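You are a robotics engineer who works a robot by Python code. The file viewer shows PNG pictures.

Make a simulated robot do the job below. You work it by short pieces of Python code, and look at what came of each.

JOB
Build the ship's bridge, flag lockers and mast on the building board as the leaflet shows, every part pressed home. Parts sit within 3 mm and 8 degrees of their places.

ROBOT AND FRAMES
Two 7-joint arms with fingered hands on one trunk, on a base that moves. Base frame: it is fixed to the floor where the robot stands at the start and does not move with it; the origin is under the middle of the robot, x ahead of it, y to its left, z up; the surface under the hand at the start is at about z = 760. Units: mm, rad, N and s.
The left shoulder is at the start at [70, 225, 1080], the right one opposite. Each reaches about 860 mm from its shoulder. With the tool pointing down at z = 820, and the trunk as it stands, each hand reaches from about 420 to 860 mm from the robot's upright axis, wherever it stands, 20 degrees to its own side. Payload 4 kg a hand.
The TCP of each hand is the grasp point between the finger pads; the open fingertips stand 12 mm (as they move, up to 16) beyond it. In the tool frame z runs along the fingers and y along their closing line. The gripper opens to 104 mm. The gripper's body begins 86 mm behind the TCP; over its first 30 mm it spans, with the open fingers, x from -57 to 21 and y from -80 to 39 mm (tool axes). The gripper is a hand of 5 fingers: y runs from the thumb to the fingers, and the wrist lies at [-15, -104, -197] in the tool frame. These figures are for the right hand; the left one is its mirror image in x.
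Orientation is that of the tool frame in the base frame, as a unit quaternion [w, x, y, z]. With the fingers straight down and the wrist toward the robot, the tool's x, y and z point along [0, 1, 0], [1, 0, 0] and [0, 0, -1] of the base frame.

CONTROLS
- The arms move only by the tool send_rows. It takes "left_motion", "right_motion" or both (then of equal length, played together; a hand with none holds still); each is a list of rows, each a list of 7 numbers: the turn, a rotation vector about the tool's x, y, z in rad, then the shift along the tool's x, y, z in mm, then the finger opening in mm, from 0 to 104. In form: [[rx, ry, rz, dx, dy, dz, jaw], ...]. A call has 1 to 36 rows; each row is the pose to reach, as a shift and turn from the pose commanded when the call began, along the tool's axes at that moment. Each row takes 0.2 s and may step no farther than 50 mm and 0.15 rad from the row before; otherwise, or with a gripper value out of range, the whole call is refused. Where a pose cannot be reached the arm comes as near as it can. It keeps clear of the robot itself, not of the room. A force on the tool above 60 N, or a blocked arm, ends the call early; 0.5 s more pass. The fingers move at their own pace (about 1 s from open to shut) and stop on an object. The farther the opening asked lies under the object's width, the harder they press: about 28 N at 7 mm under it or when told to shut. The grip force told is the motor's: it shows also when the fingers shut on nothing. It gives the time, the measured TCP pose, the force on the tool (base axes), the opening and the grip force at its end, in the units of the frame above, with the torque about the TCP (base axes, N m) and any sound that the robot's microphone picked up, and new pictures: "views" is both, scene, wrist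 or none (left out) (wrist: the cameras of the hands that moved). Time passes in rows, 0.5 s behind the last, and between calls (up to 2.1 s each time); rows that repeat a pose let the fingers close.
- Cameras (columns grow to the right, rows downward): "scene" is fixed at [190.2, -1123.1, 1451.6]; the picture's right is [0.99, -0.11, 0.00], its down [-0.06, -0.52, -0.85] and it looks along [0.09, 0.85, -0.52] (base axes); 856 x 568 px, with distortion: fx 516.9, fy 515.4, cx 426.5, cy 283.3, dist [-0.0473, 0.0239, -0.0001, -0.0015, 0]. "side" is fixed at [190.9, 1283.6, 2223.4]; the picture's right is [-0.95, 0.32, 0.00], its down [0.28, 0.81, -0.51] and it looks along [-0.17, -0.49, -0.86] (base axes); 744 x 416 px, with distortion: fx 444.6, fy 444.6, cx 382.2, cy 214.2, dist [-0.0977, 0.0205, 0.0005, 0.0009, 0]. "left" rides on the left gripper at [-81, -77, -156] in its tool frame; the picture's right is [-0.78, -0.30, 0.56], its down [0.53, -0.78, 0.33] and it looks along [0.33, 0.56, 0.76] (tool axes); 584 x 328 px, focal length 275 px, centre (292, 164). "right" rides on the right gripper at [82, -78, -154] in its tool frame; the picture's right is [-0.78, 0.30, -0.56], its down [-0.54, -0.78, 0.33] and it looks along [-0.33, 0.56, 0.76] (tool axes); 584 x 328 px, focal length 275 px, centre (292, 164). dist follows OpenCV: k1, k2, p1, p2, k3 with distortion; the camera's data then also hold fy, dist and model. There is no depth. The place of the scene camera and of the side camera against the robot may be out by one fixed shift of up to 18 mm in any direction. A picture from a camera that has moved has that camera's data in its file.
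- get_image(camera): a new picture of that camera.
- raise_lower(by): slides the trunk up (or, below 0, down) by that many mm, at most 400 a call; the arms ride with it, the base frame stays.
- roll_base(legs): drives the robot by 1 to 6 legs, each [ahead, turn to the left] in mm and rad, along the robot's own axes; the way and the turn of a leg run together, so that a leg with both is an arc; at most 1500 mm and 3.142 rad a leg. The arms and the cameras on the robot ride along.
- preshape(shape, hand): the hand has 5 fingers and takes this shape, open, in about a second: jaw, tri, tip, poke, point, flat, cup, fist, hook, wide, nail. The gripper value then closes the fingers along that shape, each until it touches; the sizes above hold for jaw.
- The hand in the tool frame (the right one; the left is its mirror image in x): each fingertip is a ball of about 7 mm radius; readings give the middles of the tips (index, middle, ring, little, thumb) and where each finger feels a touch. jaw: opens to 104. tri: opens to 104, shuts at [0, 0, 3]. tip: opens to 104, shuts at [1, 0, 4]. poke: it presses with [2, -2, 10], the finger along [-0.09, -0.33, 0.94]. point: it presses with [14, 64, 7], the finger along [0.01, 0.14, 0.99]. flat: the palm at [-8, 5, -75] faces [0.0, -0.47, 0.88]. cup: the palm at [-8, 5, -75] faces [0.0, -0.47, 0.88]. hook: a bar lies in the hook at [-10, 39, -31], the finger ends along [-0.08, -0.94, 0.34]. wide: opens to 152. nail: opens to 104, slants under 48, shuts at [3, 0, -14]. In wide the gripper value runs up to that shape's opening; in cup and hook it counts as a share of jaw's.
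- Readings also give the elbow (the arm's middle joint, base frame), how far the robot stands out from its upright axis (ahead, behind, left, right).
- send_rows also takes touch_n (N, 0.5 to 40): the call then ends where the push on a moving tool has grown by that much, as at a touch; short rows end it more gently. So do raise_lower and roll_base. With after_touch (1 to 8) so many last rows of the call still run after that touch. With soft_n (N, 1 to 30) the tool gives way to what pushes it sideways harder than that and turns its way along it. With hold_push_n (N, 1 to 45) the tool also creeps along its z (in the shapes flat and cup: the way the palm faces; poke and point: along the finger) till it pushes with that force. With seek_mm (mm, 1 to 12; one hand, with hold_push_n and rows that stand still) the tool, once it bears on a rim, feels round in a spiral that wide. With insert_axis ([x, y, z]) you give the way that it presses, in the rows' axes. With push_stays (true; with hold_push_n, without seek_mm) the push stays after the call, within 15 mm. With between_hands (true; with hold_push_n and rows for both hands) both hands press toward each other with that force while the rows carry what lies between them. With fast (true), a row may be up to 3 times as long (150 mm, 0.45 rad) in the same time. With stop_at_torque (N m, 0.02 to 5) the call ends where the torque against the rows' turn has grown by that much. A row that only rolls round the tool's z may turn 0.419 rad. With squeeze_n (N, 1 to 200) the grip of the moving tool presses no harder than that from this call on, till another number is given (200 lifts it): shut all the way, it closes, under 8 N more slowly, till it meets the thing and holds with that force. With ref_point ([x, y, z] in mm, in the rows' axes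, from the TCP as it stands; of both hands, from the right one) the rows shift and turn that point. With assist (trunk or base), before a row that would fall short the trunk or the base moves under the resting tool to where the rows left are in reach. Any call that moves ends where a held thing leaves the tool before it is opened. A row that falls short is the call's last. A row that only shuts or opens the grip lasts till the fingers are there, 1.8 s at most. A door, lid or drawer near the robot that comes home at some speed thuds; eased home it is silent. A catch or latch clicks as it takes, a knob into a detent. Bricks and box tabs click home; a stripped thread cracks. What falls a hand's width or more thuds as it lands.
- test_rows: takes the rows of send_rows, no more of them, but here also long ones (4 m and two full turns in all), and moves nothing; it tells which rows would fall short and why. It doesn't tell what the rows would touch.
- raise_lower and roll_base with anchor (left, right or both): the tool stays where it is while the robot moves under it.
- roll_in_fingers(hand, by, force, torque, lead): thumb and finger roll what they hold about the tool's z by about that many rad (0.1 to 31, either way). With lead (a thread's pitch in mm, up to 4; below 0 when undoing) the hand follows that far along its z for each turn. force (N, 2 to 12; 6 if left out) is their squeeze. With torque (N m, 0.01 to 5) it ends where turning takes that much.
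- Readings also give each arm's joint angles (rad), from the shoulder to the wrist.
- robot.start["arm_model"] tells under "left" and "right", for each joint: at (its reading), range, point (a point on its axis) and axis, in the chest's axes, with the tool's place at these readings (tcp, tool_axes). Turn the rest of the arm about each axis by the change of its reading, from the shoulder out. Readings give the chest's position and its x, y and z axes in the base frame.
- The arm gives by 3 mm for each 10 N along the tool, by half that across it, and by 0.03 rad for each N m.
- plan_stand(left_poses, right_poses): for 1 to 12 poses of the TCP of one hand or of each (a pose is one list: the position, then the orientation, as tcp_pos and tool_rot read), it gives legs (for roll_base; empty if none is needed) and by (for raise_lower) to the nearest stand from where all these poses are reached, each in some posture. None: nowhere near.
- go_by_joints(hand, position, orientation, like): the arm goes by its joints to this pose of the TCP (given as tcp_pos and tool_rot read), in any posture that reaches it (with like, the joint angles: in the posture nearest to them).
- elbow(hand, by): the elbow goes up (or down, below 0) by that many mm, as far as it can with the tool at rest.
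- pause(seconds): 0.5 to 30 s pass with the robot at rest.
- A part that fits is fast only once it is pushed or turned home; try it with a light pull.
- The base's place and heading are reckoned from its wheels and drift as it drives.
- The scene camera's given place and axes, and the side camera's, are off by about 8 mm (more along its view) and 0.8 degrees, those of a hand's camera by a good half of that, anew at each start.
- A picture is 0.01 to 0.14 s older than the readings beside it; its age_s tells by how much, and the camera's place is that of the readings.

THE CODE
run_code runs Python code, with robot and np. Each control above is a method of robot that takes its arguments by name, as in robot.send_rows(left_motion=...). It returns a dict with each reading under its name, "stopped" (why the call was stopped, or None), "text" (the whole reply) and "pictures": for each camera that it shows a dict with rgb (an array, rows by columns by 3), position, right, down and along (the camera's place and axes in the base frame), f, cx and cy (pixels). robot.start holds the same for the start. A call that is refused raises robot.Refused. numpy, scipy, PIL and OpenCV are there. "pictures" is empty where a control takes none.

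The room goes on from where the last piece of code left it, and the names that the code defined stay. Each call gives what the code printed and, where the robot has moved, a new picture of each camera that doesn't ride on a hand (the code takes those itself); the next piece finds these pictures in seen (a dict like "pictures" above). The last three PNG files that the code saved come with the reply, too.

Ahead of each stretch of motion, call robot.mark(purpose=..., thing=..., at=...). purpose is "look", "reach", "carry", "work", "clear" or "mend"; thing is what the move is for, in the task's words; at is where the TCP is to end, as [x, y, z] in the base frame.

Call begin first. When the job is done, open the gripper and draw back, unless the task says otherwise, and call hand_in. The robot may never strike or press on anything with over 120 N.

Request:
begin()

```text
The code runs in /workdir/runs/start0.
time: 0.0
left_tcp_pos: [519.6, 321.0, 1055.1]
left_tool_rot: [0.0, 0.707, 0.707, 0.0]
left_contact_force: [-0.3, -0.1, 0.2]
left_moment: [-0.03, -0.02, 0.0]
left_finger_gap: 103.6
left_grip_force: 0.0
left_shape: jaw
left_fingertips: [[-5.5, 58.2, 3.0], [10.4, 58.9, 3.9], [28.9, 60.3, 0.5], [42.3, 57.0, -18.7], [1.3, -58.8, 1.5]]
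left_joint angles: [1.138, 0.831, -0.328, 1.915, 1.014, -2.009, 0.524]
left_elbow: [282.8, 463.4, 1000.6]
right_tcp_pos: [491.4, -132.2, 1076.5]
right_tool_rot: [0.0, 0.707, 0.707, 0.0]
right_contact_force: [0.1, -0.1, -0.2]
right_moment: [-0.01, 0.0, -0.01]
right_finger_gap: 103.6
right_grip_force: 0.0
right_shape: jaw
right_fingertips: [[5.9, 58.2, 3.3], [-10.7, 58.8, 3.5], [-28.4, 58.8, 0.3], [-43.2, 57.6, -18.4], [0.0, -58.9, 2.1]]
right_joint angles: [1.669, 0.649, -1.019, 2.0, -1.897, 1.913, -1.969]
right_elbow: [344.2, -411.1, 1113.7]
trunk travel left (down, up): [-575.0, 365.0]
robot x, y, heading: [-1.3, 0.8, 0.001]
stands out: [595.0, 270.0, 545.0, 487.0]
chest position: [-0.8, 1.8, 1079.5]
chest axes: [[1.0, 0.0, -0.0002], [0.0, 1.0, -0.0001], [0.0002, 0.0001, 1.0]]
at 0 s; pictures: scene, side
```

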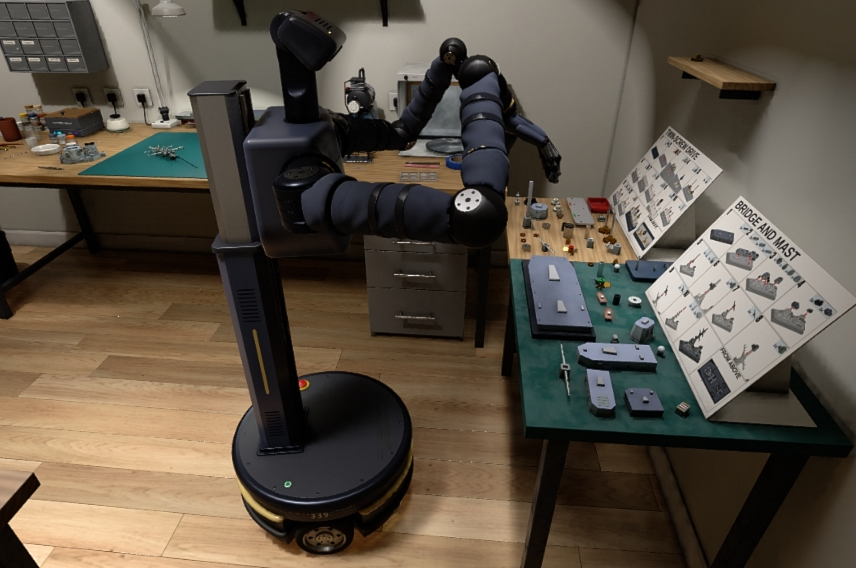

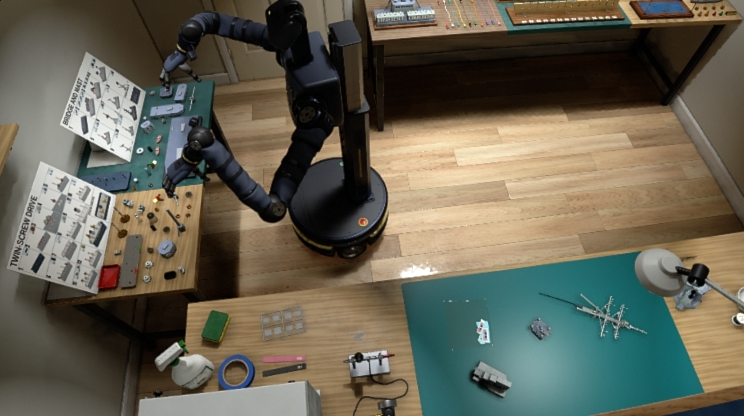

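```python
from PIL import Image
import cv2, json
def save(p, name, s=1):
    im = Image.fromarray(p['rgb'])
    if s!=1: im = im.resize((int(im.width*s), int(im.height*s)), Image.LANCZOS)
    im.save(name)
P={}
for c in ['scene','side','left','right']:
    r = robot.get_image(camera=c)
    P[c]=r['pictures'][c]
    print(c, {k:v for k,v in P[c].items() if k!='rgb'}, P[c]['rgb'].shape)
print(r['text'])
print(robot.start.keys())
print(robot.start['arm_model'])
save(P['left'],'l.png',2); save(P['right'],'r.png',2)
Image.fromarray(P['scene']['rgb'][170:450,490:856]).resize((366*4,280*4),Image.LANCZOS).save('s.png')
```

```text
scene {'position': array([  190.2, -1123.1,  1451.6]), 'right': array([ 0.9938, -0.1108,  0.    ]), 'down': array([-0.0579, -0.5199, -0.8523]), 'along': array([ 0.0944,  0.847 , -0.5231]), 'f': 516.9, 'cx': 426.5, 'cy': 283.3, 'fy': 515.4, 'dist': array([-0.0473,  0.0239, -0.0001, -0.0015,  0.    ]), 'model': 'radial', 'age_s': 0.063} (568, 856, 3)
side {'position': array([ 190.9, 1283.6, 2223.4]), 'right': array([-0.9461,  0.3239,  0.    ]), 'down': array([ 0.278 ,  0.8121, -0.5131]), 'along': array([-0.1662, -0.4854, -0.8583]), 'f': 444.6, 'cx': 382.2, 'cy': 214.2, 'fy': 444.6, 'dist': array([-0.0977,  0.0205,  0.0005,  0.0009,  0.    ]), 'model': 'radial', 'age_s': 0.061} (416, 744, 3)
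left {'position': array([ 442.6,  239.7, 1210.4]), 'right': array([-0.2954, -0.7764, -0.5568]), 'down': array([-0.777 ,  0.5343, -0.3328]), 'along': array([ 0.5558,  0.3343, -0.7611]), 'f': 275.2, 'cx': 292.0, 'cy': 164.0, 'age_s': 0.025} (328, 584, 3)
right {'position': array([ 413.3,  -48.9, 1230.8]), 'right': array([ 0.2975, -0.776 ,  0.5563]), 'down': array([-0.7766, -0.5356, -0.3319]), 'along': array([ 0.5554, -0.3332, -0.7619]), 'f': 275.2, 'cx': 292.0, 'cy': 164.0, 'age_s': 0.047} (328, 584, 3)
taken
dict_keys(['stopped', 'text', 'time', 'left_tcp_pos', 'left_tool_rot', 'left_contact_force', 'left_moment', 'left_finger_gap', 'left_grip_force', 'left_shape', 'left_fingertips', 'left_joint angles', 'left_elbow', 'right_tcp_pos', 'right_tool_rot', 'right_contact_force', 'right_moment', 'right_finger_gap', 'right_grip_force', 'right_shape', 'right_fingertips', 'right_joint angles', 'right_elbow', 'trunk travel left (down, up)', 'robot x, y, heading', 'stands out', 'chest position', 'chest axes', 'pictures', 'arm_model'])
{'left': {'at': [1.13778, 0.83095, -0.32742, 1.91498, 1.01316, -2.0094, 0.5243], 'range': [[-1.15192, 2.96706], [-0.40143, 2.56563], [-2.56563, 2.56563], [0.03491, 2.51327], [-2.86234, 2.86234], [-2.00713, 2.00713], [-3.00197, 3.00197]], 'point': [[69.8, 154.9, 0.1], [69.8, 224.9, 0.1], [130.4, 298.0, -27.9], [284.0, 464.3, -78.0], [336.4, 431.8, 2.2], [414.5, 336.3, 173.1], [447.6, 336.3, 129.2]], 'axis': [[0.0, -1.0, -0.0001], [0.4194, -0.0001, 0.9078], [-0.612, -0.7386, 0.2827], [0.5, -0.6383, -0.5853], [-0.3704, 0.4533, -0.8108], [-0.3997, -0.8657, -0.3014], [-0.6019, -0.0001, 0.7986]], 'slides': [False, False, False, False, False, False, False], 'tcp': [518.9, 321.3, -24.1], 'tool_axes': [[-0.0001, 1.0, 0.0], [1.0, 0.0001, 0.0001], [0.0001, 0.0,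 -1.0]]}, 'right': {'at': [1.66819, 0.64996, -1.01892, 2.00032, -1.89805, 1.91288, -1.96925], 'range': [[-1.15192, 2.96706], [-0.40143, 2.56563], [-2.56563, 2.56563], [0.03491, 2.51327], [-2.86234, 2.86234], [-2.00713, 2.00713], [-3.00197, 3.00197]], 'point': [[69.8, -155.1, 0.1], [69.8, -225.1, 0.1], [148.2, -285.0, 7.7], [340.5, -411.2, 37.1], [367.7, -330.5, 91.7], [386.6, -147.4, 194.5], [419.7, -147.4, 150.6]], 'axis': [[0.0, -1.0, -0.0001], [0.0975, 0.0001, -0.9952], [0.7923, -0.6052, 0.0776], [-0.3989, -0.4175, 0.8165], [0.0898, 0.8683, 0.4879], [-0.736, 0.3879, -0.5548], [0.602, 0.0001, -0.7985]], 'slides': [False, False, False, False, False, False, False], 'tcp': [491.1, -132.4, -2.7], 'tool_axes': [[-0.0002, 1.0, 0.0], [1.0, 0.0002, 0.0002], [0.0002, 0.0, -1.0]]}}
at 0 s; pictures: l.png, r.png, s.png
```

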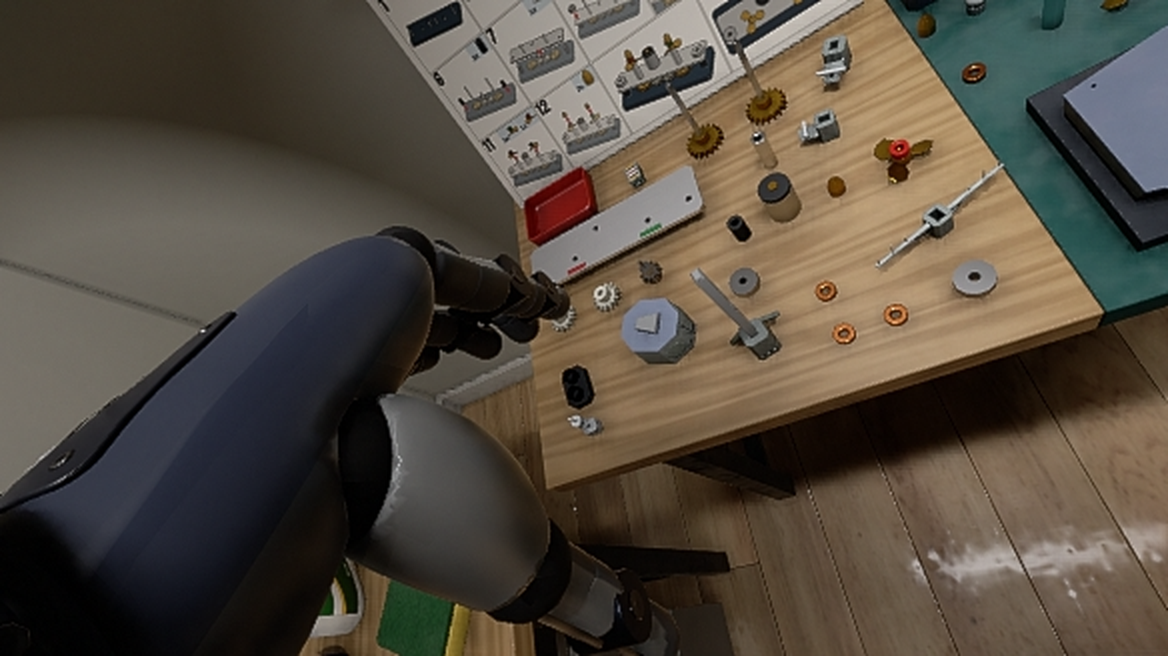

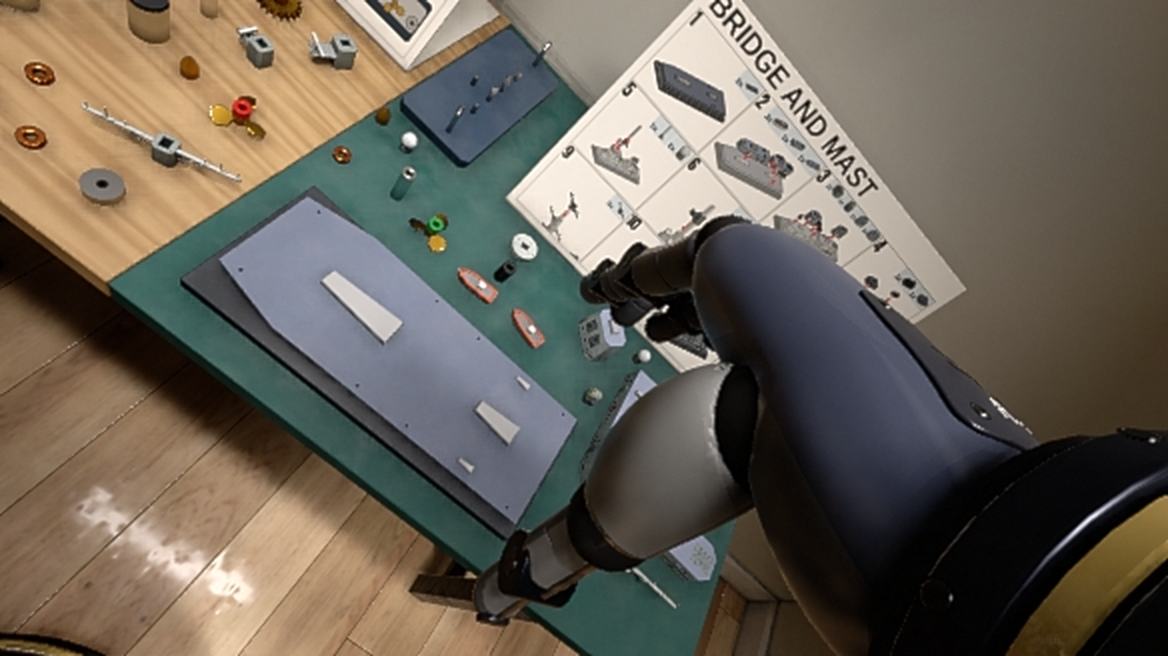

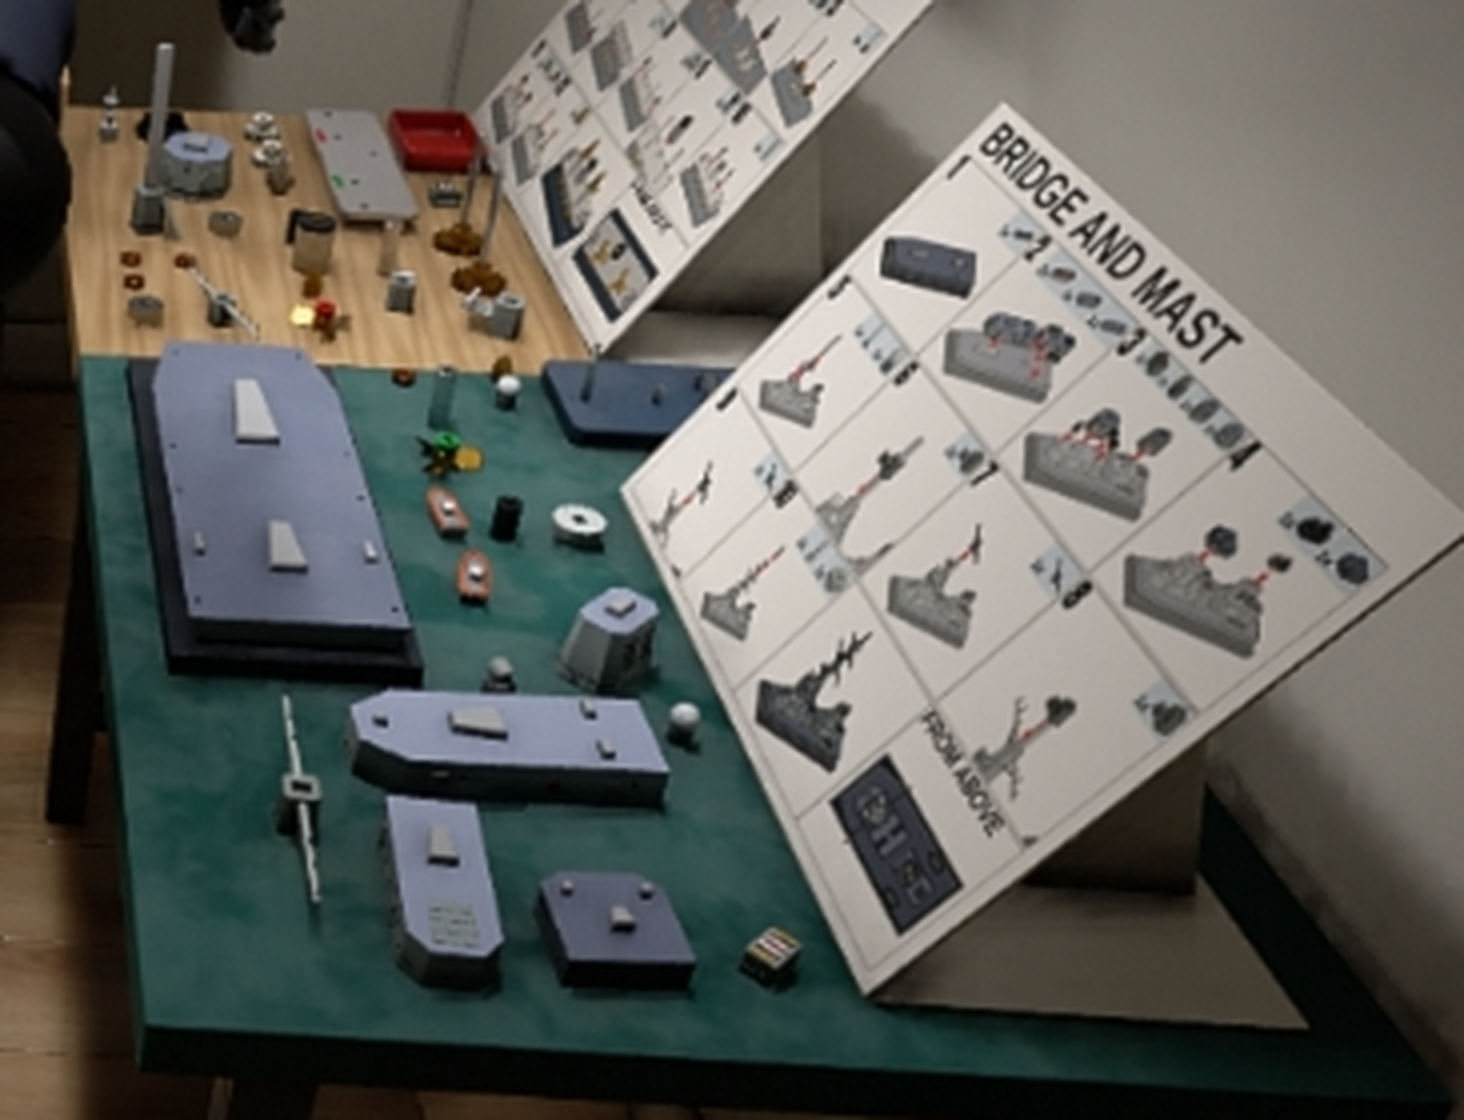

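```python
from scipy.spatial.transform import Rotation as Rot
def camR(p): return np.array([p['right'],p['down'],p['along']],float)
def K(p): return np.array([[p['f'],0,p['cx']],[0,p.get('fy',p['f']),p['cy']],[0,0,1.]])
def proj(p,X):
    X=np.atleast_2d(np.array(X,float)); c=(X-p['position'])@camR(p).T
    x=c[:,0]/c[:,2]; y=c[:,1]/c[:,2]
    if 'dist' in p:
        k1,k2,p1,p2,k3=p['dist']; r2=x*x+y*y; d=1+k1*r2+k2*r2**2+k3*r2**3
        x,y=x*d+2*p1*x*y+p2*(r2+2*x*x), y*d+p1*(r2+2*y*y)+2*p2*x*y
    return np.stack([p['f']*x+p['cx'],p.get('fy',p['f'])*y+p['cy']],1)
def ray(p,uv):
    uv=np.array(uv,float).reshape(-1,1,2)
    n=cv2.undistortPoints(uv,K(p),np.array(p.get('dist',np.zeros(5)),float)).reshape(-1,2)
    d=np.c_[n,np.ones(len(n))]@camR(p); return d/np.linalg.norm(d,axis=1,keepdims=True)
def onz(p,uv,z):
    d=ray(p,uv); t=(z-p['position'][2])/d[:,2]; return (p['position']+d*t[:,None]).squeeze()
def tri(obs):
    A=np.zeros((3,3));b=np.zeros(3)
    for p,uv in obs:
        d=ray(p,uv)[0]; M=np.eye(3)-np.outer(d,d); A+=M; b+=M@p['position']
    X=np.linalg.solve(A,b)
    return X,[np.round(proj(p,X)[0]-uv,1) for p,uv in obs]
def warp(p,O,U,V,w,h,s):
    gx,gy=np.meshgrid(np.arange(int(w*s))/s,np.arange(int(h*s))/s)
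    X=np.array(O)+gx.reshape(-1,1)*np.array(U)+gy.reshape(-1,1)*np.array(V)
    uv=proj(p,X).astype(np.float32)
    return cv2.remap(p['rgb'],uv[:,0].reshape(gx.shape),uv[:,1].reshape(gx.shape),cv2.INTER_CUBIC)
def crop(p,x0,y0,x1,y1,s,name=None,gamma=1.0):
    a=p['rgb'][y0:y1,x0:x1]
    if gamma!=1: a=(255*(a/255.)**gamma).astype(np.uint8)
    im=Image.fromarray(a).resize(((x1-x0)*s,(y1-y0)*s),Image.BICUBIC)
    if name: im.save(name)
    return im
np.set_printoptions(precision=1,suppress=True,linewidth=150)
# leaflet corners scene
sc={'TL':(490+1003/4,170+102/4),'BL':(490+620/4,170+488/4),'BR':(490+866/4,170+995/4)}
print(tri([(P['scene'],sc['BL']),(P['right'],(506/2,199/2))]))
print(onz(P['scene'],[sc['BL'],sc['BR']],760))
print(onz(P['right'],[(506/2,199/2),(107/2,287/2)],760))
print(onz(P['scene'],[(490+80/4,170+355/4),(490+142/4,170+1025/4)],760))
crop(P['side'],0,40,230,310,5,'side.png')
src=np.float32([sc['TL'],(490+1475/4,170+520/4),sc['BR'],sc['BL']])
H=cv2.getPerspectiveTransform(src,np.float32([[0,0],[1300,0],[1300,1000],[0,1000]]))
Image.fromarray(cv2.warpPerspective(P['scene']['rgb'],H,(1300,1000),flags=cv2.INTER_CUBIC)).save('leaf.png')
```

```text
(array([ 849.7, -109.8,  759.4]), [array([-1.7,  1.2]), array([ 1.3, -1.8])])
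[[ 856.1 -105.8  760. ]
 [ 767.4 -527.1  760. ]]
[[ 842.3 -109.2  760. ]
 [ 550.5   97.5  760. ]]
[[ 560.1  101.   760. ]
 [ 435.5 -504.5  760. ]]
at 0 s; pictures: side.png, leaf.png
```

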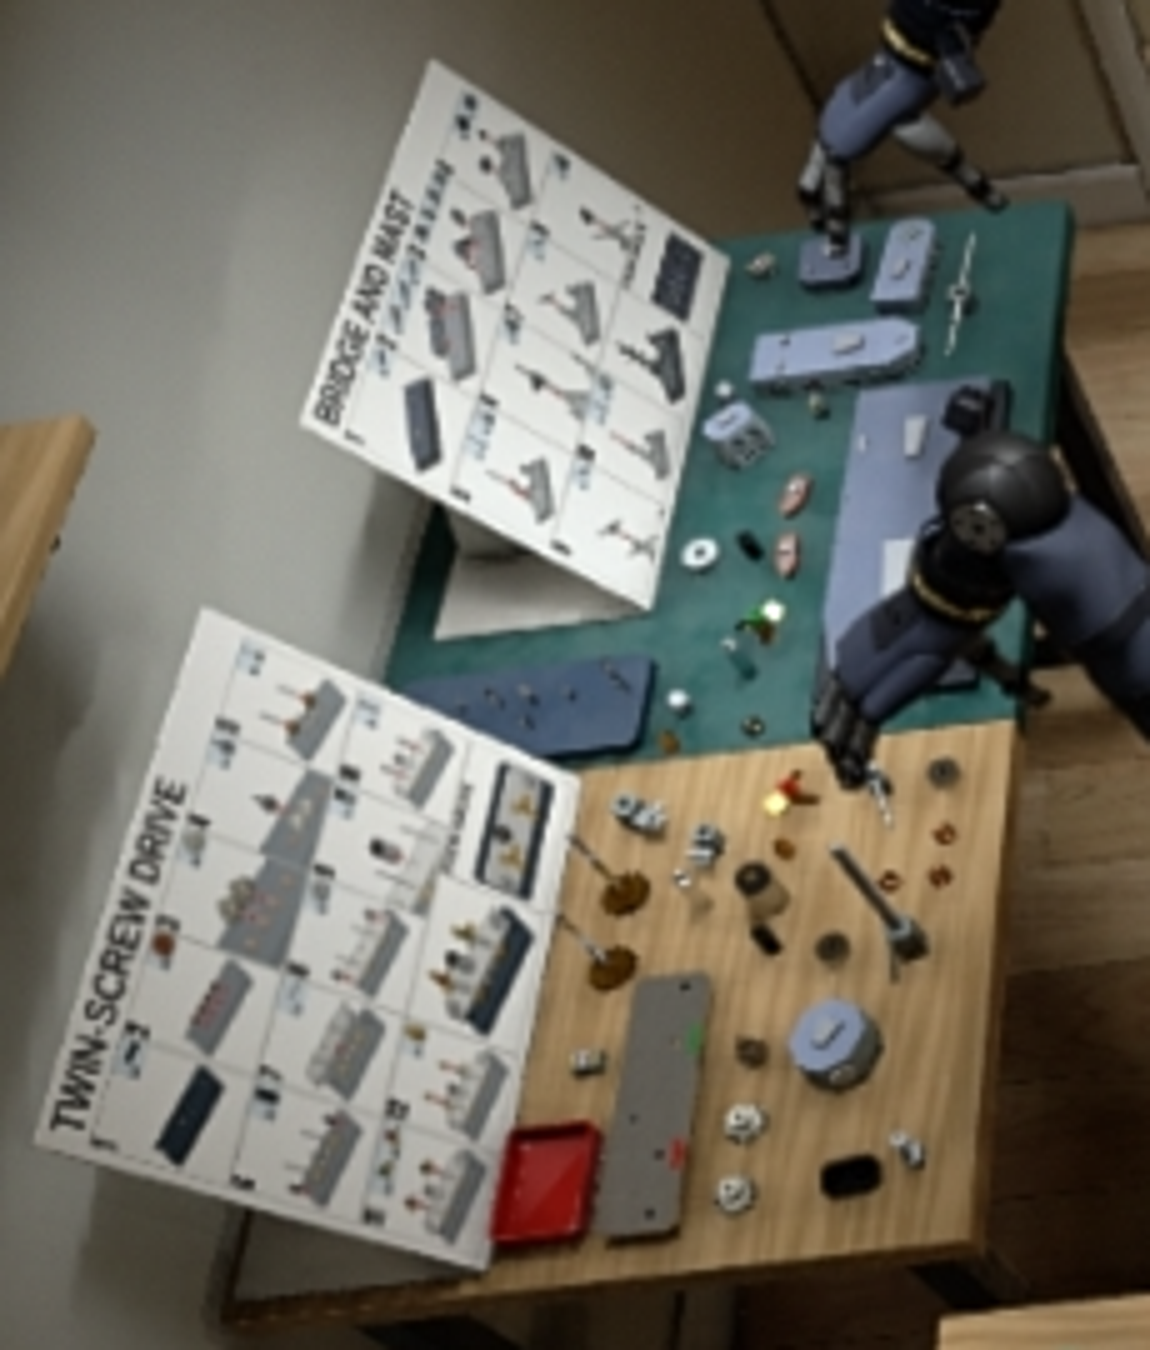

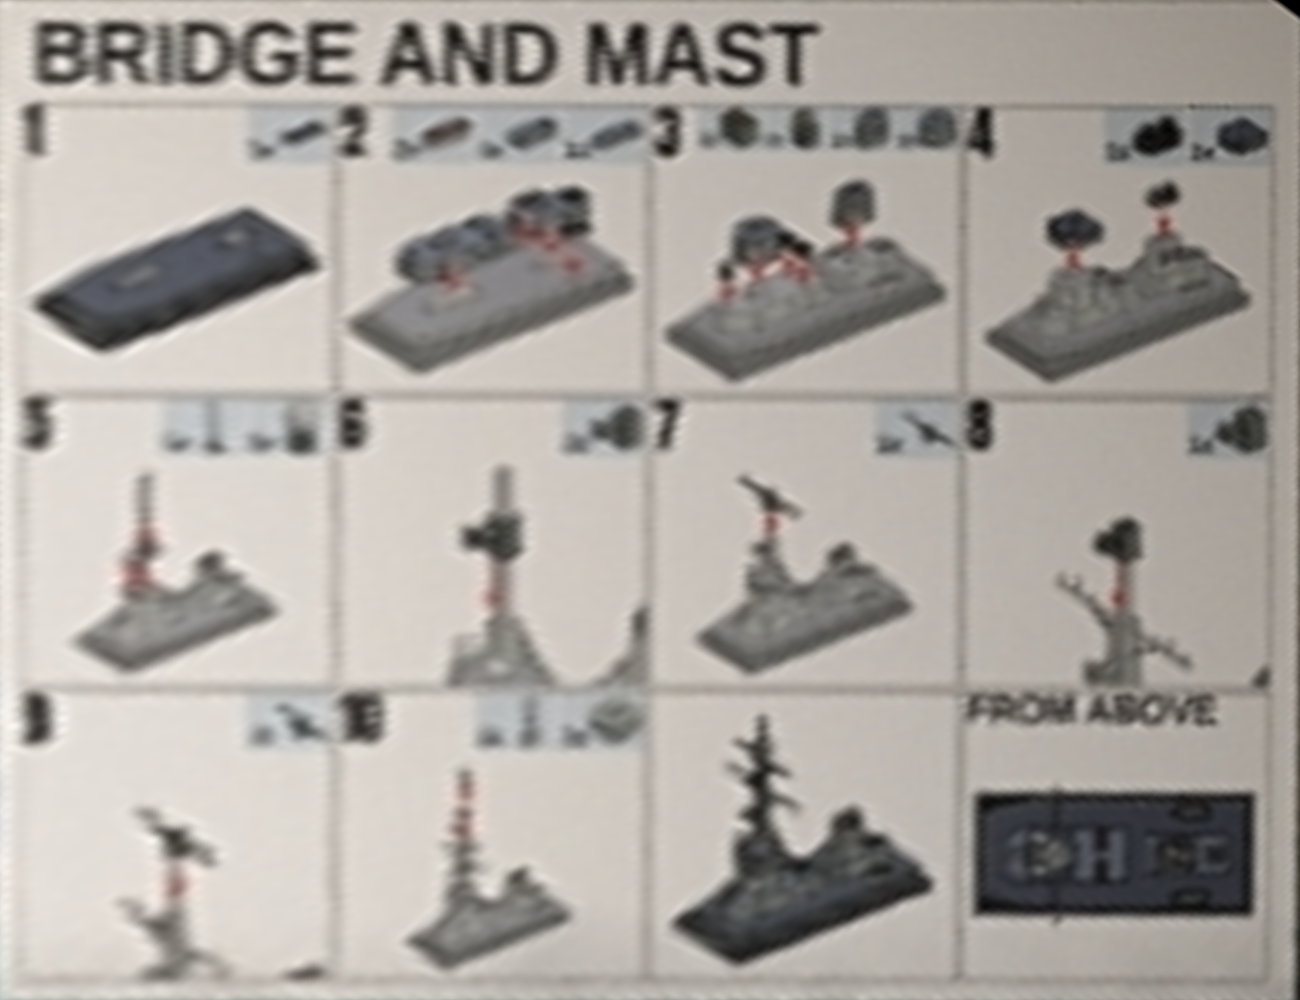

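```python
sd=lambda x,y:(x/5,40+y/5)
ss=lambda x,y:(490+x/4,170+y/4)
print('TL',tri([(P['scene'],ss(1003,102)),(P['side'],sd(298,422))]))
print('BL',tri([(P['scene'],ss(620,488)),(P['side'],sd(648,610))]))
print('BR',tri([(P['scene'],ss(866,995)),(P['side'],sd(728,255))]))
print('TR',tri([(P['right'],(966/2,291/2)),(P['side'],sd(432,60))]))
print('TR',tri([(P['right'],(966/2,291/2)),(P['scene'],ss(1478,520))]))
# ortho: picture up = +x, picture left = +y
def ortho(p,z,x0=400,x1=1000,y0=-560,y1=560,s=1.3):
    return warp(p,[x1,y1,z],[0,-1,0],[-1,0,0],y1-y0,x1-x0,s)
def grid(img,x1,y1,s,step=50):
    img=img.copy()
    for x in range(int(x1//step*step),int(x1-img.shape[0]/s),-step):
        v=int((x1-x)*s); cv2.line(img,(0,v),(12,v),(255,255,0),1); cv2.putText(img,str(x),(14,v+4),0,0.4,(255,255,0),1)
    for y in range(int(y1//step*step),int(y1-img.shape[1]/s),-step):
        u=int((y1-y)*s); cv2.line(img,(u,0),(u,12),(255,255,0),1); cv2.putText(img,str(y),(u-12,24),0,0.4,(255,255,0),1)
    return img
for c in ['scene','left','right']:
    Image.fromarray(grid(ortho(P[c],770,400,1000,-560,620),1000,620,1.3)).save('o_'+c+'.png')
```

```text
TL (array([ 988.3, -159.7, 1034.8]), [array([-0.3,  0.2]), array([-0.2, -0.1])])
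BL (array([ 841. , -127.6,  774.5]), [array([-0.4,  0.2]), array([-0.2, -0.1])])
BR (array([ 752.9, -542.4,  778. ]), [array([ 0.2, -0. ]), array([ 0.1, -0. ])])
TR (array([ 904.3, -563.2, 1025. ]), [array([6.3, 1.3]), array([0.2, 2.8])])
TR (array([ 914.4, -559.3, 1021.3]), [array([ 3. , -2.4]), array([-3.6,  4. ])])
at 0 s; pictures: o_scene.png, o_left.png, o_right.png
```

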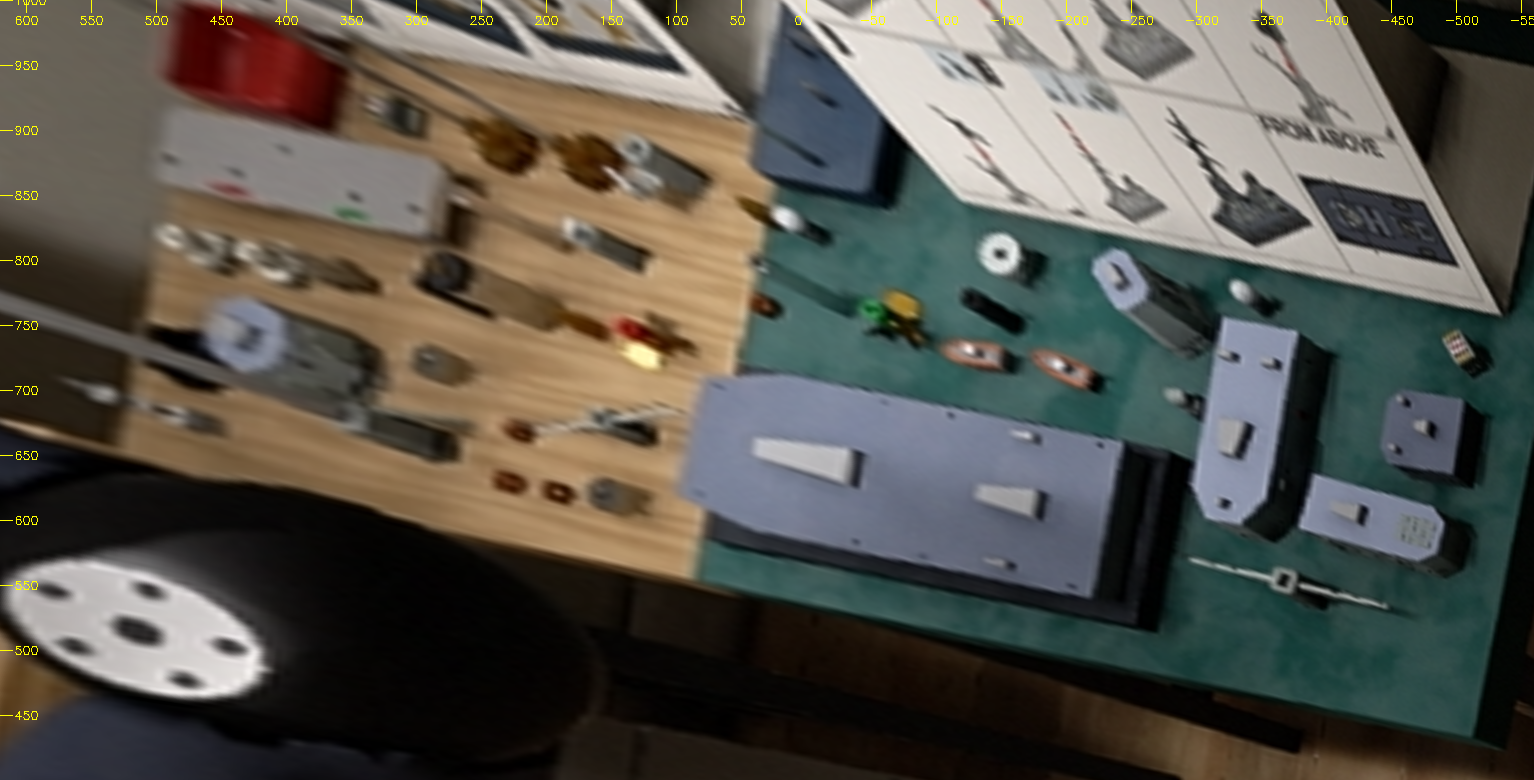

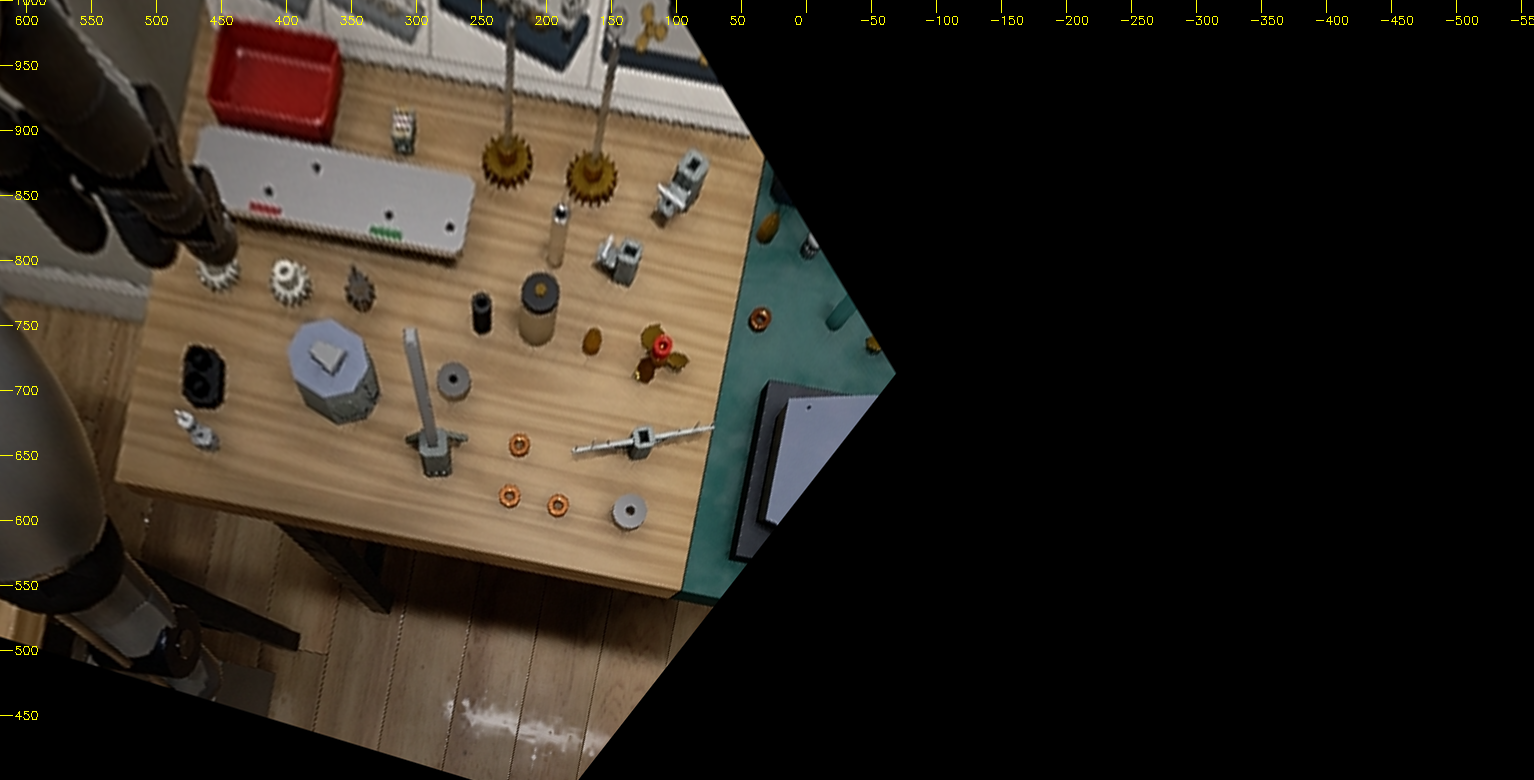

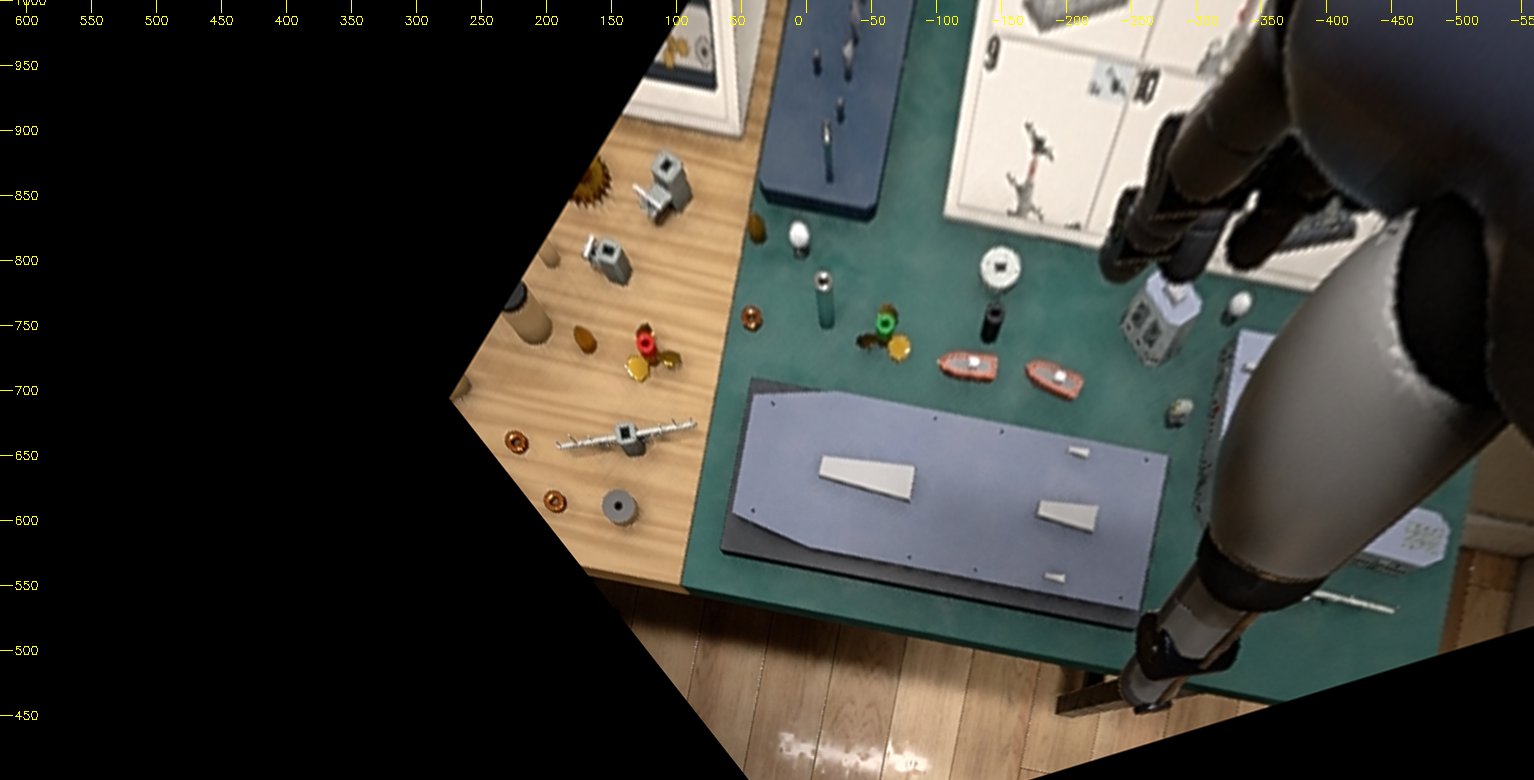

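```python
from scipy.optimize import least_squares
AM=robot.start['arm_model']
def q2R(q): return Rot.from_quat([q[1],q[2],q[3],q[0]]).as_matrix()
def R2q(R):
    q=Rot.from_matrix(R).as_quat(); return [float(q[3]),float(q[0]),float(q[1]),float(q[2])]
def Rz(d): return Rot.from_euler('z',d,degrees=True).as_matrix()
def Rx(d): return Rot.from_euler('x',d,degrees=True).as_matrix()
def Ry(d): return Rot.from_euler('y',d,degrees=True).as_matrix()
R0=np.array([[0,1,0],[1,0,0],[0,0,-1.]]).T
def Rd(yaw,pitch=0,roll=0):
    # yaw: heading of tool y (deg); pitch>0: fingers swing forward (toward tool y); roll about heading axis
    return Rz(yaw)@Ry(-pitch)@Rx(roll)@R0
def rv2R(v): return cv2.Rodrigues(np.array(v,float))[0]
def R2rv(R): return Rot.from_matrix(R).as_rotvec()
def fk(hand,q):
    m=AM[hand]; R=np.eye(3); t=np.zeros(3); pts=[]; axs=[]
    for i in range(7):
        p=np.array(m['point'][i]); a=np.array(m['axis'][i]); a=a/np.linalg.norm(a)
        pts.append(R@p+t); axs.append(R@a)
        Ri=rv2R(a*(q[i]-m['at'][i])); t=R@(p-Ri@p)+t; R=R@Ri
    return R@np.array(m['tcp'])+t, R@np.array(m['tool_axes']).T, np.array(pts), np.array(axs)
def ik(hand,pos,R,chest=(0,0,1080),head=0,q0=None,marg=0.05):
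    m=AM[hand]; lo,hi=np.array(m['range']).T
    C=Rz(head); p=C.T@(np.array(pos)-chest); Rt=C.T@R
    q0=np.array(m['at'] if q0 is None else q0); mid=(lo+hi)/2
    def f(q):
        a,b,_,_=fk(hand,q); return np.r_[a-p,200*R2rv(b.T@Rt),0.3*(q-q0),0.5*((q-mid)/(hi-lo)*2)**5]
    s=least_squares(f,np.clip(q0,lo+marg+1e-3,hi-marg-1e-3),bounds=(lo+marg,hi-marg),max_nfev=60)
    return s.x,np.linalg.norm(s.fun[:6])
ST=dict(robot.start)
print(fk('right',ST['right_joint angles'])[:3])
def pose(p,R): return [float(x) for x in p]+R2q(R)
Lp=[pose([885,308,775],Rd(-11)),pose([850,95,790],Rd(-11)),pose([660,470,790],Rd(-11)),pose([600,-210,920],Rd(-11)),pose([635,-50,1100],Rd(-11))]
Rp=[pose([720,-510,775],Rd(-11)),pose([550,-380,775],Rd(-11)),pose([810,5,775],Rd(-11)),pose([555,-190,810],Rd(-11)),pose([635,-50,1100],Rd(-11)),pose([660,-350,780],Rd(79))]
print(robot.plan_stand(left_poses=Lp,right_poses=Rp)['text'])
for ch in [(0,0,1080),(120,-20,1080),(120,-20,1180),(160,-20,1130)]:
    print(ch)
    for h,L in (('left',Lp),('right',Rp)):
        print(h,[round(ik(h,p[:3],q2R(p[3:]),ch)[1],0) for p in L])
```

```text
(array([ 490.9, -132. ,   -2.5]), array([[-0.,  1., -0.],
       [ 1.,  0.,  0.],
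       [ 0., -0., -1.]]), array([[  69.8, -155.1,    0.1],
       [  69.8, -225.1,    0.1],
       [ 148.3, -284.9,    7.8],
       [ 340.6, -410.9,   37.3],
       [ 367.8, -330.2,   92. ],
       [ 386.5, -147.1,  194.8],
       [ 419.6, -147.1,  150.8]]))
legs: [[300.0, 0.0]]
by: 200.0
(0, 0, 1080)
left [np.float64(70.0), np.float64(40.0), np.float64(0.0), np.float64(0.0), np.float64(0.0)]
right [np.float64(7.0), np.float64(0.0), np.float64(33.0), np.float64(0.0), np.float64(0.0), np.float64(50.0)]
(120, -20, 1080)
left [np.float64(0.0), np.float64(0.0), np.float64(0.0), np.float64(0.0), np.float64(0.0)]
right [np.float64(0.0), np.float64(0.0), np.float64(0.0), np.float64(0.0), np.float64(0.0), np.float64(116.0)]
(120, -20, 1180)
left [np.float64(3.0), np.float64(0.0), np.float64(0.0), np.float64(0.0), np.float64(0.0)]
right [np.float64(0.0), np.float64(0.0), np.float64(0.0), np.float64(0.0), np.float64(0.0), np.float64(64.0)]
(160, -20, 1130)
left [np.float64(0.0), np.float64(0.0), np.float64(0.0), np.float64(0.0), np.float64(0.0)]
right [np.float64(0.0), np.float64(0.0), np.float64(0.0), np.float64(0.0), np.float64(0.0), np.float64(101.0)]
at 0 s; pictures: scene, side
```

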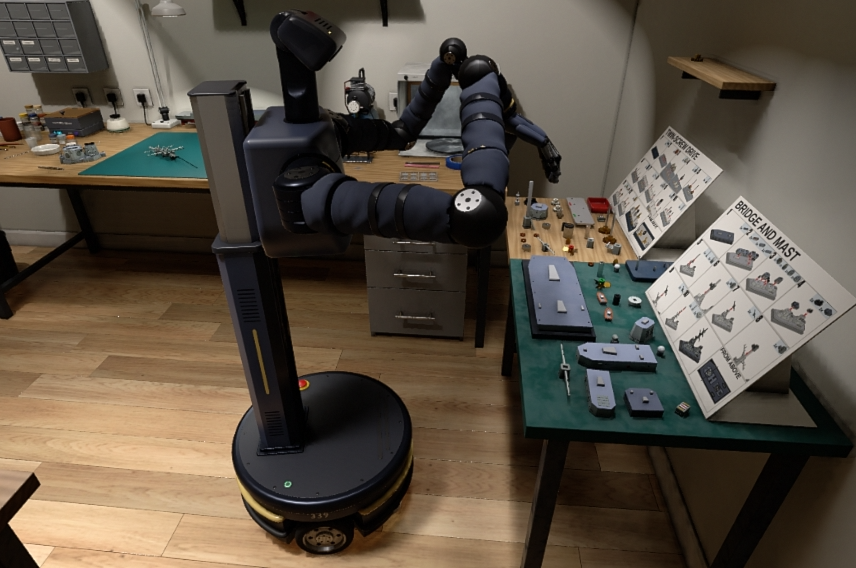

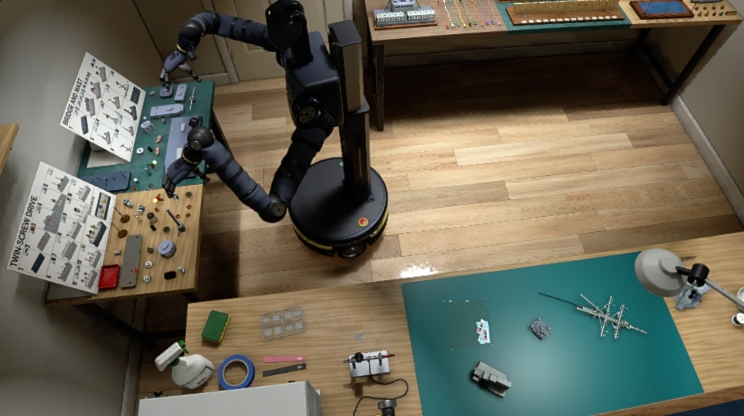

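```python
def yawrange(hand,pos,ch,q0=None,pitch=0):
    q,e=ik(hand,pos,Rd(-11,pitch),ch,q0=q0); out=[]
    for sg in (-1,1):
        qq=q.copy(); last=None
        for y in np.arange(-11,-11+sg*200,sg*10):
            qq,e=ik(hand,pos,Rd(y,pitch),ch,q0=qq)
            if e>2: break
            last=y
        out.append(last)
    return out,np.round(q,1)
qflipR=[1.67,0.65,-1.02,2.0,1.24,-1.9,1.17]
for ch in [(130,-20,1080),(130,-20,1200)]:
    print(ch)
    for nm,pos in [('fwdDH',[660,-350,780]),('ship',[635,-50,810]),('aft',[600,-210,810]),('locker',[720,-510,775]),('radome',[810,5,775]),('masttop',[635,-50,1080])]:
        print('R',nm,yawrange('right',pos,ch),'flip',yawrange('right',pos,ch,qflipR)[0])
    for nm,pos in [('tower',[690,355,800]),('ship',[635,-50,810]),('aft',[600,-210,900]),('locker',[885,308,775]),('collar',[850,95,775]),('cap',[700,465,775]),('masttop',[635,-50,1080])]:
        print('L',nm,yawrange('left',pos,ch))
```

```text
(130, -20, 1080)
R fwdDH ([np.int64(-201), np.int64(19)], array([ 1.1,  1.2, -1.4,  2. , -2.4,  1.1, -2. ])) flip [np.int64(-131), np.int64(179)]
R ship ([np.int64(-201), np.int64(59)], array([ 1.5,  0.4, -1.7,  1.9, -2.3,  1.6, -1.3])) flip [np.int64(-111), np.int64(179)]
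R aft ([np.int64(-201), np.int64(49)], array([ 1.3,  0.9, -1.5,  2.3, -2.5,  1.5, -1.6])) flip [np.int64(-101), np.int64(179)]
R locker ([np.int64(-141), np.int64(-1)], array([ 1.2,  1.3, -1.4,  1.5, -2. ,  0.8, -2.6])) flip [np.int64(-141), np.int64(79)]
R radome ([np.int64(-51), np.int64(39)], array([ 1.4,  0. , -1.6,  1. , -2.3,  1.2, -1.8])) flip [np.int64(-51), np.int64(79)]
R masttop ([np.int64(-101), np.int64(59)], array([ 2.1,  0.4, -1.5,  1.8, -1.7,  1.7, -1.6])) flip [np.int64(-111), np.int64(159)]
L tower ([np.int64(-171), np.int64(159)], array([ 0.4,  0.9, -0.2,  1.8,  0.9, -1.3,  0.1]))
L ship ([np.int64(-201), np.int64(109)], array([ 1. ,  0.3, -1.2,  1.9,  0.5, -1.7,  1.1]))
L aft ([np.int64(-141), np.int64(19)], array([ 1.4, -0.2, -1.4,  1.6,  0.7, -1.7,  1.4]))
L locker ([np.int64(-31), np.int64(69)], array([ 1.1,  0.4, -0.6,  0.7,  0.8, -1.1, -0.2]))
L collar ([np.int64(-71), np.int64(69)], array([ 1. ,  0.3, -0.8,  1.1,  0.6, -1.2,  0.4]))
L cap ([np.int64(-91), np.int64(159)], array([ 0.4,  0.9, -0.1,  1.4,  1.1, -1.2, -0.3]))
L masttop ([np.int64(-151), np.int64(89)], array([ 1.8,  0.3, -1.2,  1.7,  1.2, -1.8,  1.2]))
(130, -20, 1200)
R fwdDH ([np.int64(-201), np.int64(29)], array([ 0.9,  1.1, -1.4,  1.8, -2.7,  0.9, -1.8])) flip [np.int64(-141), np.int64(179)]
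R ship ([np.int64(-201), np.int64(59)], array([ 1.3,  0.3, -1.8,  1.8, -2.6,  1.4, -1.3])) flip [np.int64(-101), np.int64(179)]
R aft ([np.int64(-201), np.int64(49)], array([ 1.1,  0.9, -1.7,  2.1, -2.8,  1.3, -1.5])) flip [np.int64(-101), np.int64(179)]
R locker ([np.int64(-121), np.int64(-1)], array([ 1. ,  1.1, -1.5,  1.3, -2.1,  0.5, -2.5])) flip [np.int64(-121), np.int64(59)]
R radome ([np.int64(-31), np.int64(29)], array([ 1.2, -0.1, -1.8,  0.8, -2.4,  1. , -1.7])) flip [np.int64(-31), np.int64(59)]
R masttop ([np.int64(-201), np.int64(59)], array([ 1.8,  0.4, -1.6,  1.9, -2. ,  1.7, -1.4])) flip [np.int64(-121), np.int64(179)]
L tower ([np.int64(-131), np.int64(179)], array([ 0.3,  0.8, -0.3,  1.6,  0.8, -1. ,  0. ]))
L ship ([np.int64(-201), np.int64(109)], array([ 0.8,  0.3, -1.2,  1.7,  0.2, -1.4,  1.1]))
L aft ([np.int64(-141), np.int64(19)], array([ 1. , -0.2, -1.4,  1.5,  0.4, -1.6,  1.3]))
L locker ([np.int64(-11), np.int64(39)], array([ 1.1,  0.2, -0.4,  0.1,  0.8, -0.7, -0.6]))
L collar ([np.int64(-51), np.int64(49)], array([ 0.9,  0.2, -0.8,  0.8,  0.5, -0.9,  0.3]))
L cap ([np.int64(-61), np.int64(139)], array([ 0.3,  0.8, -0.2,  1.2,  1.1, -1. , -0.4]))
L masttop ([np.int64(-191), np.int64(119)], array([ 1.5,  0.3, -1.2,  1.9,  0.9, -1.7,  1.2]))
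at 0 s; pictures: none, as the robot has not moved
```

```python
from scipy.optimize import minimize
import matplotlib; print('mpl',matplotlib.__version__)
```

```text
Traceback (most recent call last):
  File "code6", line 3, in <module>
    import matplotlib; print('mpl',matplotlib.__version__)
    ^^^^^^^^^^^^^^^^^
ModuleNotFoundError: No module named 'matplotlib'
at 0 s; pictures: none, as the robot has not moved
```

```python
from scipy.optimize import minimize
CAM0={}
for h in ['left','right']:
    Rt=q2R(ST[h+'_tool_rot']); 
    CAM0[h]=(Rt.T@(P[h]['position']-np.array(ST[h+'_tcp_pos'])), camR(P[h])@Rt)
print(np.round(CAM0['right'][0],2),np.round(CAM0['right'][1]*1000),np.round(CAM0['left'][0],2),np.round(CAM0['left'][1]*1000))
def vcam(h,pos,R):
    t,C=CAM0[h]; A=C@R.T
    return dict(position=np.array(pos)+R@t,right=A[0],down=A[1],along=A[2],f=275.2,cx=292.,cy=164.)
mask=np.zeros((328,584),np.uint8)
cv2.fillPoly(mask,[np.int32(np.array([(570,280),(630,235),(700,215),(760,210),(840,255),(1030,440),(1168,420),(1168,656),(470,656),(470,590),(510,525),(580,470),(680,370),(640,345),(590,320)])/2)],1)
free=1-mask; free[0]=free[-1]=0; free[:,0]=free[:,-1]=0
SD=cv2.distanceTransform(free,cv2.DIST_L2,5)-cv2.distanceTransform(1-free,cv2.DIST_L2,5)
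from scipy.ndimage import map_coordinates
def sdist(uv,h='right'):
    uv=np.array(uv,float)
    if h=='left': uv=np.c_[584-uv[:,0],uv[:,1]]
    c=np.clip(uv,[0,0],[583,327]); return map_coordinates(SD,[c[:,1],c[:,0]],order=1)-np.linalg.norm(uv-c,axis=1)
LBL=np.array([846,-114,762.]); LU=np.array([-0.2,-0.98,0]); LV=np.array([0.49,-0.1,0.866]); LN=np.cross(LU,LV)
print(LN)
HP=np.array([[6,66,10],[-11,66,10],[-35,67,7],[-50,62,-19],[0,-66,10],[24,74,-30],[-58,74,-30],[24,39,-100],[-58,39,-100],[82,-78,-154],[110,-78,-154],[24,74,11]])
def lookcost(x,blk):
    R=Rd(*x[3:6]); pos=x[:3]*5; c=vcam('right',pos,R)
    a,b=np.meshgrid(np.linspace(blk[0],blk[1],5),np.linspace(blk[2],blk[3],5)); X=LBL+a.reshape(-1,1)*LU+b.reshape(-1,1)*LV
    u=proj(c,X); J=np.stack([proj(c,X+LU)-u,proj(c,X+LV)-u],2); sv=np.linalg.svd(J,compute_uv=False)
    H=pos+HP@R.T; cl=((H-LBL)@LN).min(); zz=H[:,2].min()
    pen=(np.clip(4-sdist(u),0,None)**2).sum()*0.002+max(0,45-cl)**2*0.01+max(0,870-zz)**2*0.01+((x[3]+11)/100)**2*0.3+(x[4]/100)**2*0.5+(x[5]/100)**2*0.7
    return -np.log(sv[:,1]).mean()-0.3*np.log(sv[:,1].min())+pen,sv[:,1].min(),sv.mean(),cl,sdist(u).min()
LOOK={}
for nm,blk in dict(Ltop=(5,212,95,272),Lbot=(5,212,5,180),Rtop=(212,420,95,272),Rbot=(212,420,5,180),L=(5,212,5,272),R=(212,420,5,272)).items():
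    cen=LBL+LU*(blk[0]+blk[1])/2+LV*(blk[2]+blk[3])/2
    best=None
    for y0 in (-40,-10,20):
        x0=np.r_[(cen+LN*120+LU*100)/5,y0,20,0]
        s=minimize(lambda x:lookcost(x,blk)[0],x0,method='Powell',options=dict(maxfev=3000))
        s=minimize(lambda x:lookcost(x,blk)[0],s.x,method='BFGS')
        if best is None or s.fun<best.fun: best=s
    LOOK[nm]=(best.x[:3]*5,best.x[3:]); print(nm,LOOK[nm],np.round(lookcost(best.x,blk),2).tolist())
```

```text
[  83.3  -78.1 -154.3] [[-776.  298. -556.]
 [-536. -777.  332.]
 [-333.  555.  762.]] [ -81.3  -77.  -155.3] [[-776. -295.  557.]
 [ 534. -777.  333.]
 [ 334.  556.  761.]]
[-0.8  0.2  0.5]
Ltop (array([ 818.9, -325.8,  969.9]), array([-18.2,  28.2,  15.5])) [0.01, 0.95, 1.13, 44.87, 3.57]
Lbot (array([ 799. , -297.6,  924.6]), array([-1.6, 29.1, -0.5])) [0.01, 0.92, 1.12, 44.82, 3.72]
Rtop (array([ 776., -534.,  972.]), array([-13.6,  27.4,  11.8])) [0.0, 0.95, 1.12, 44.86, 3.58]
Rbot (array([ 757. , -502.2,  925. ]), array([-0.5, 28.5, -1.6])) [0.01, 0.92, 1.11, 44.82, 3.72]
L (array([ 798. , -346.9,  959.2]), array([-4.1, 25.8, 15.5])) [0.11, 0.96, 0.96, 44.95, 3.21]
R (array([ 754.2, -541. ,  942.7]), array([-25.4,  23.2,  25.3])) [0.09, 0.88, 1.09, 44.9, 3.0]
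at 0 s; pictures: none, as the robot has not moved
```

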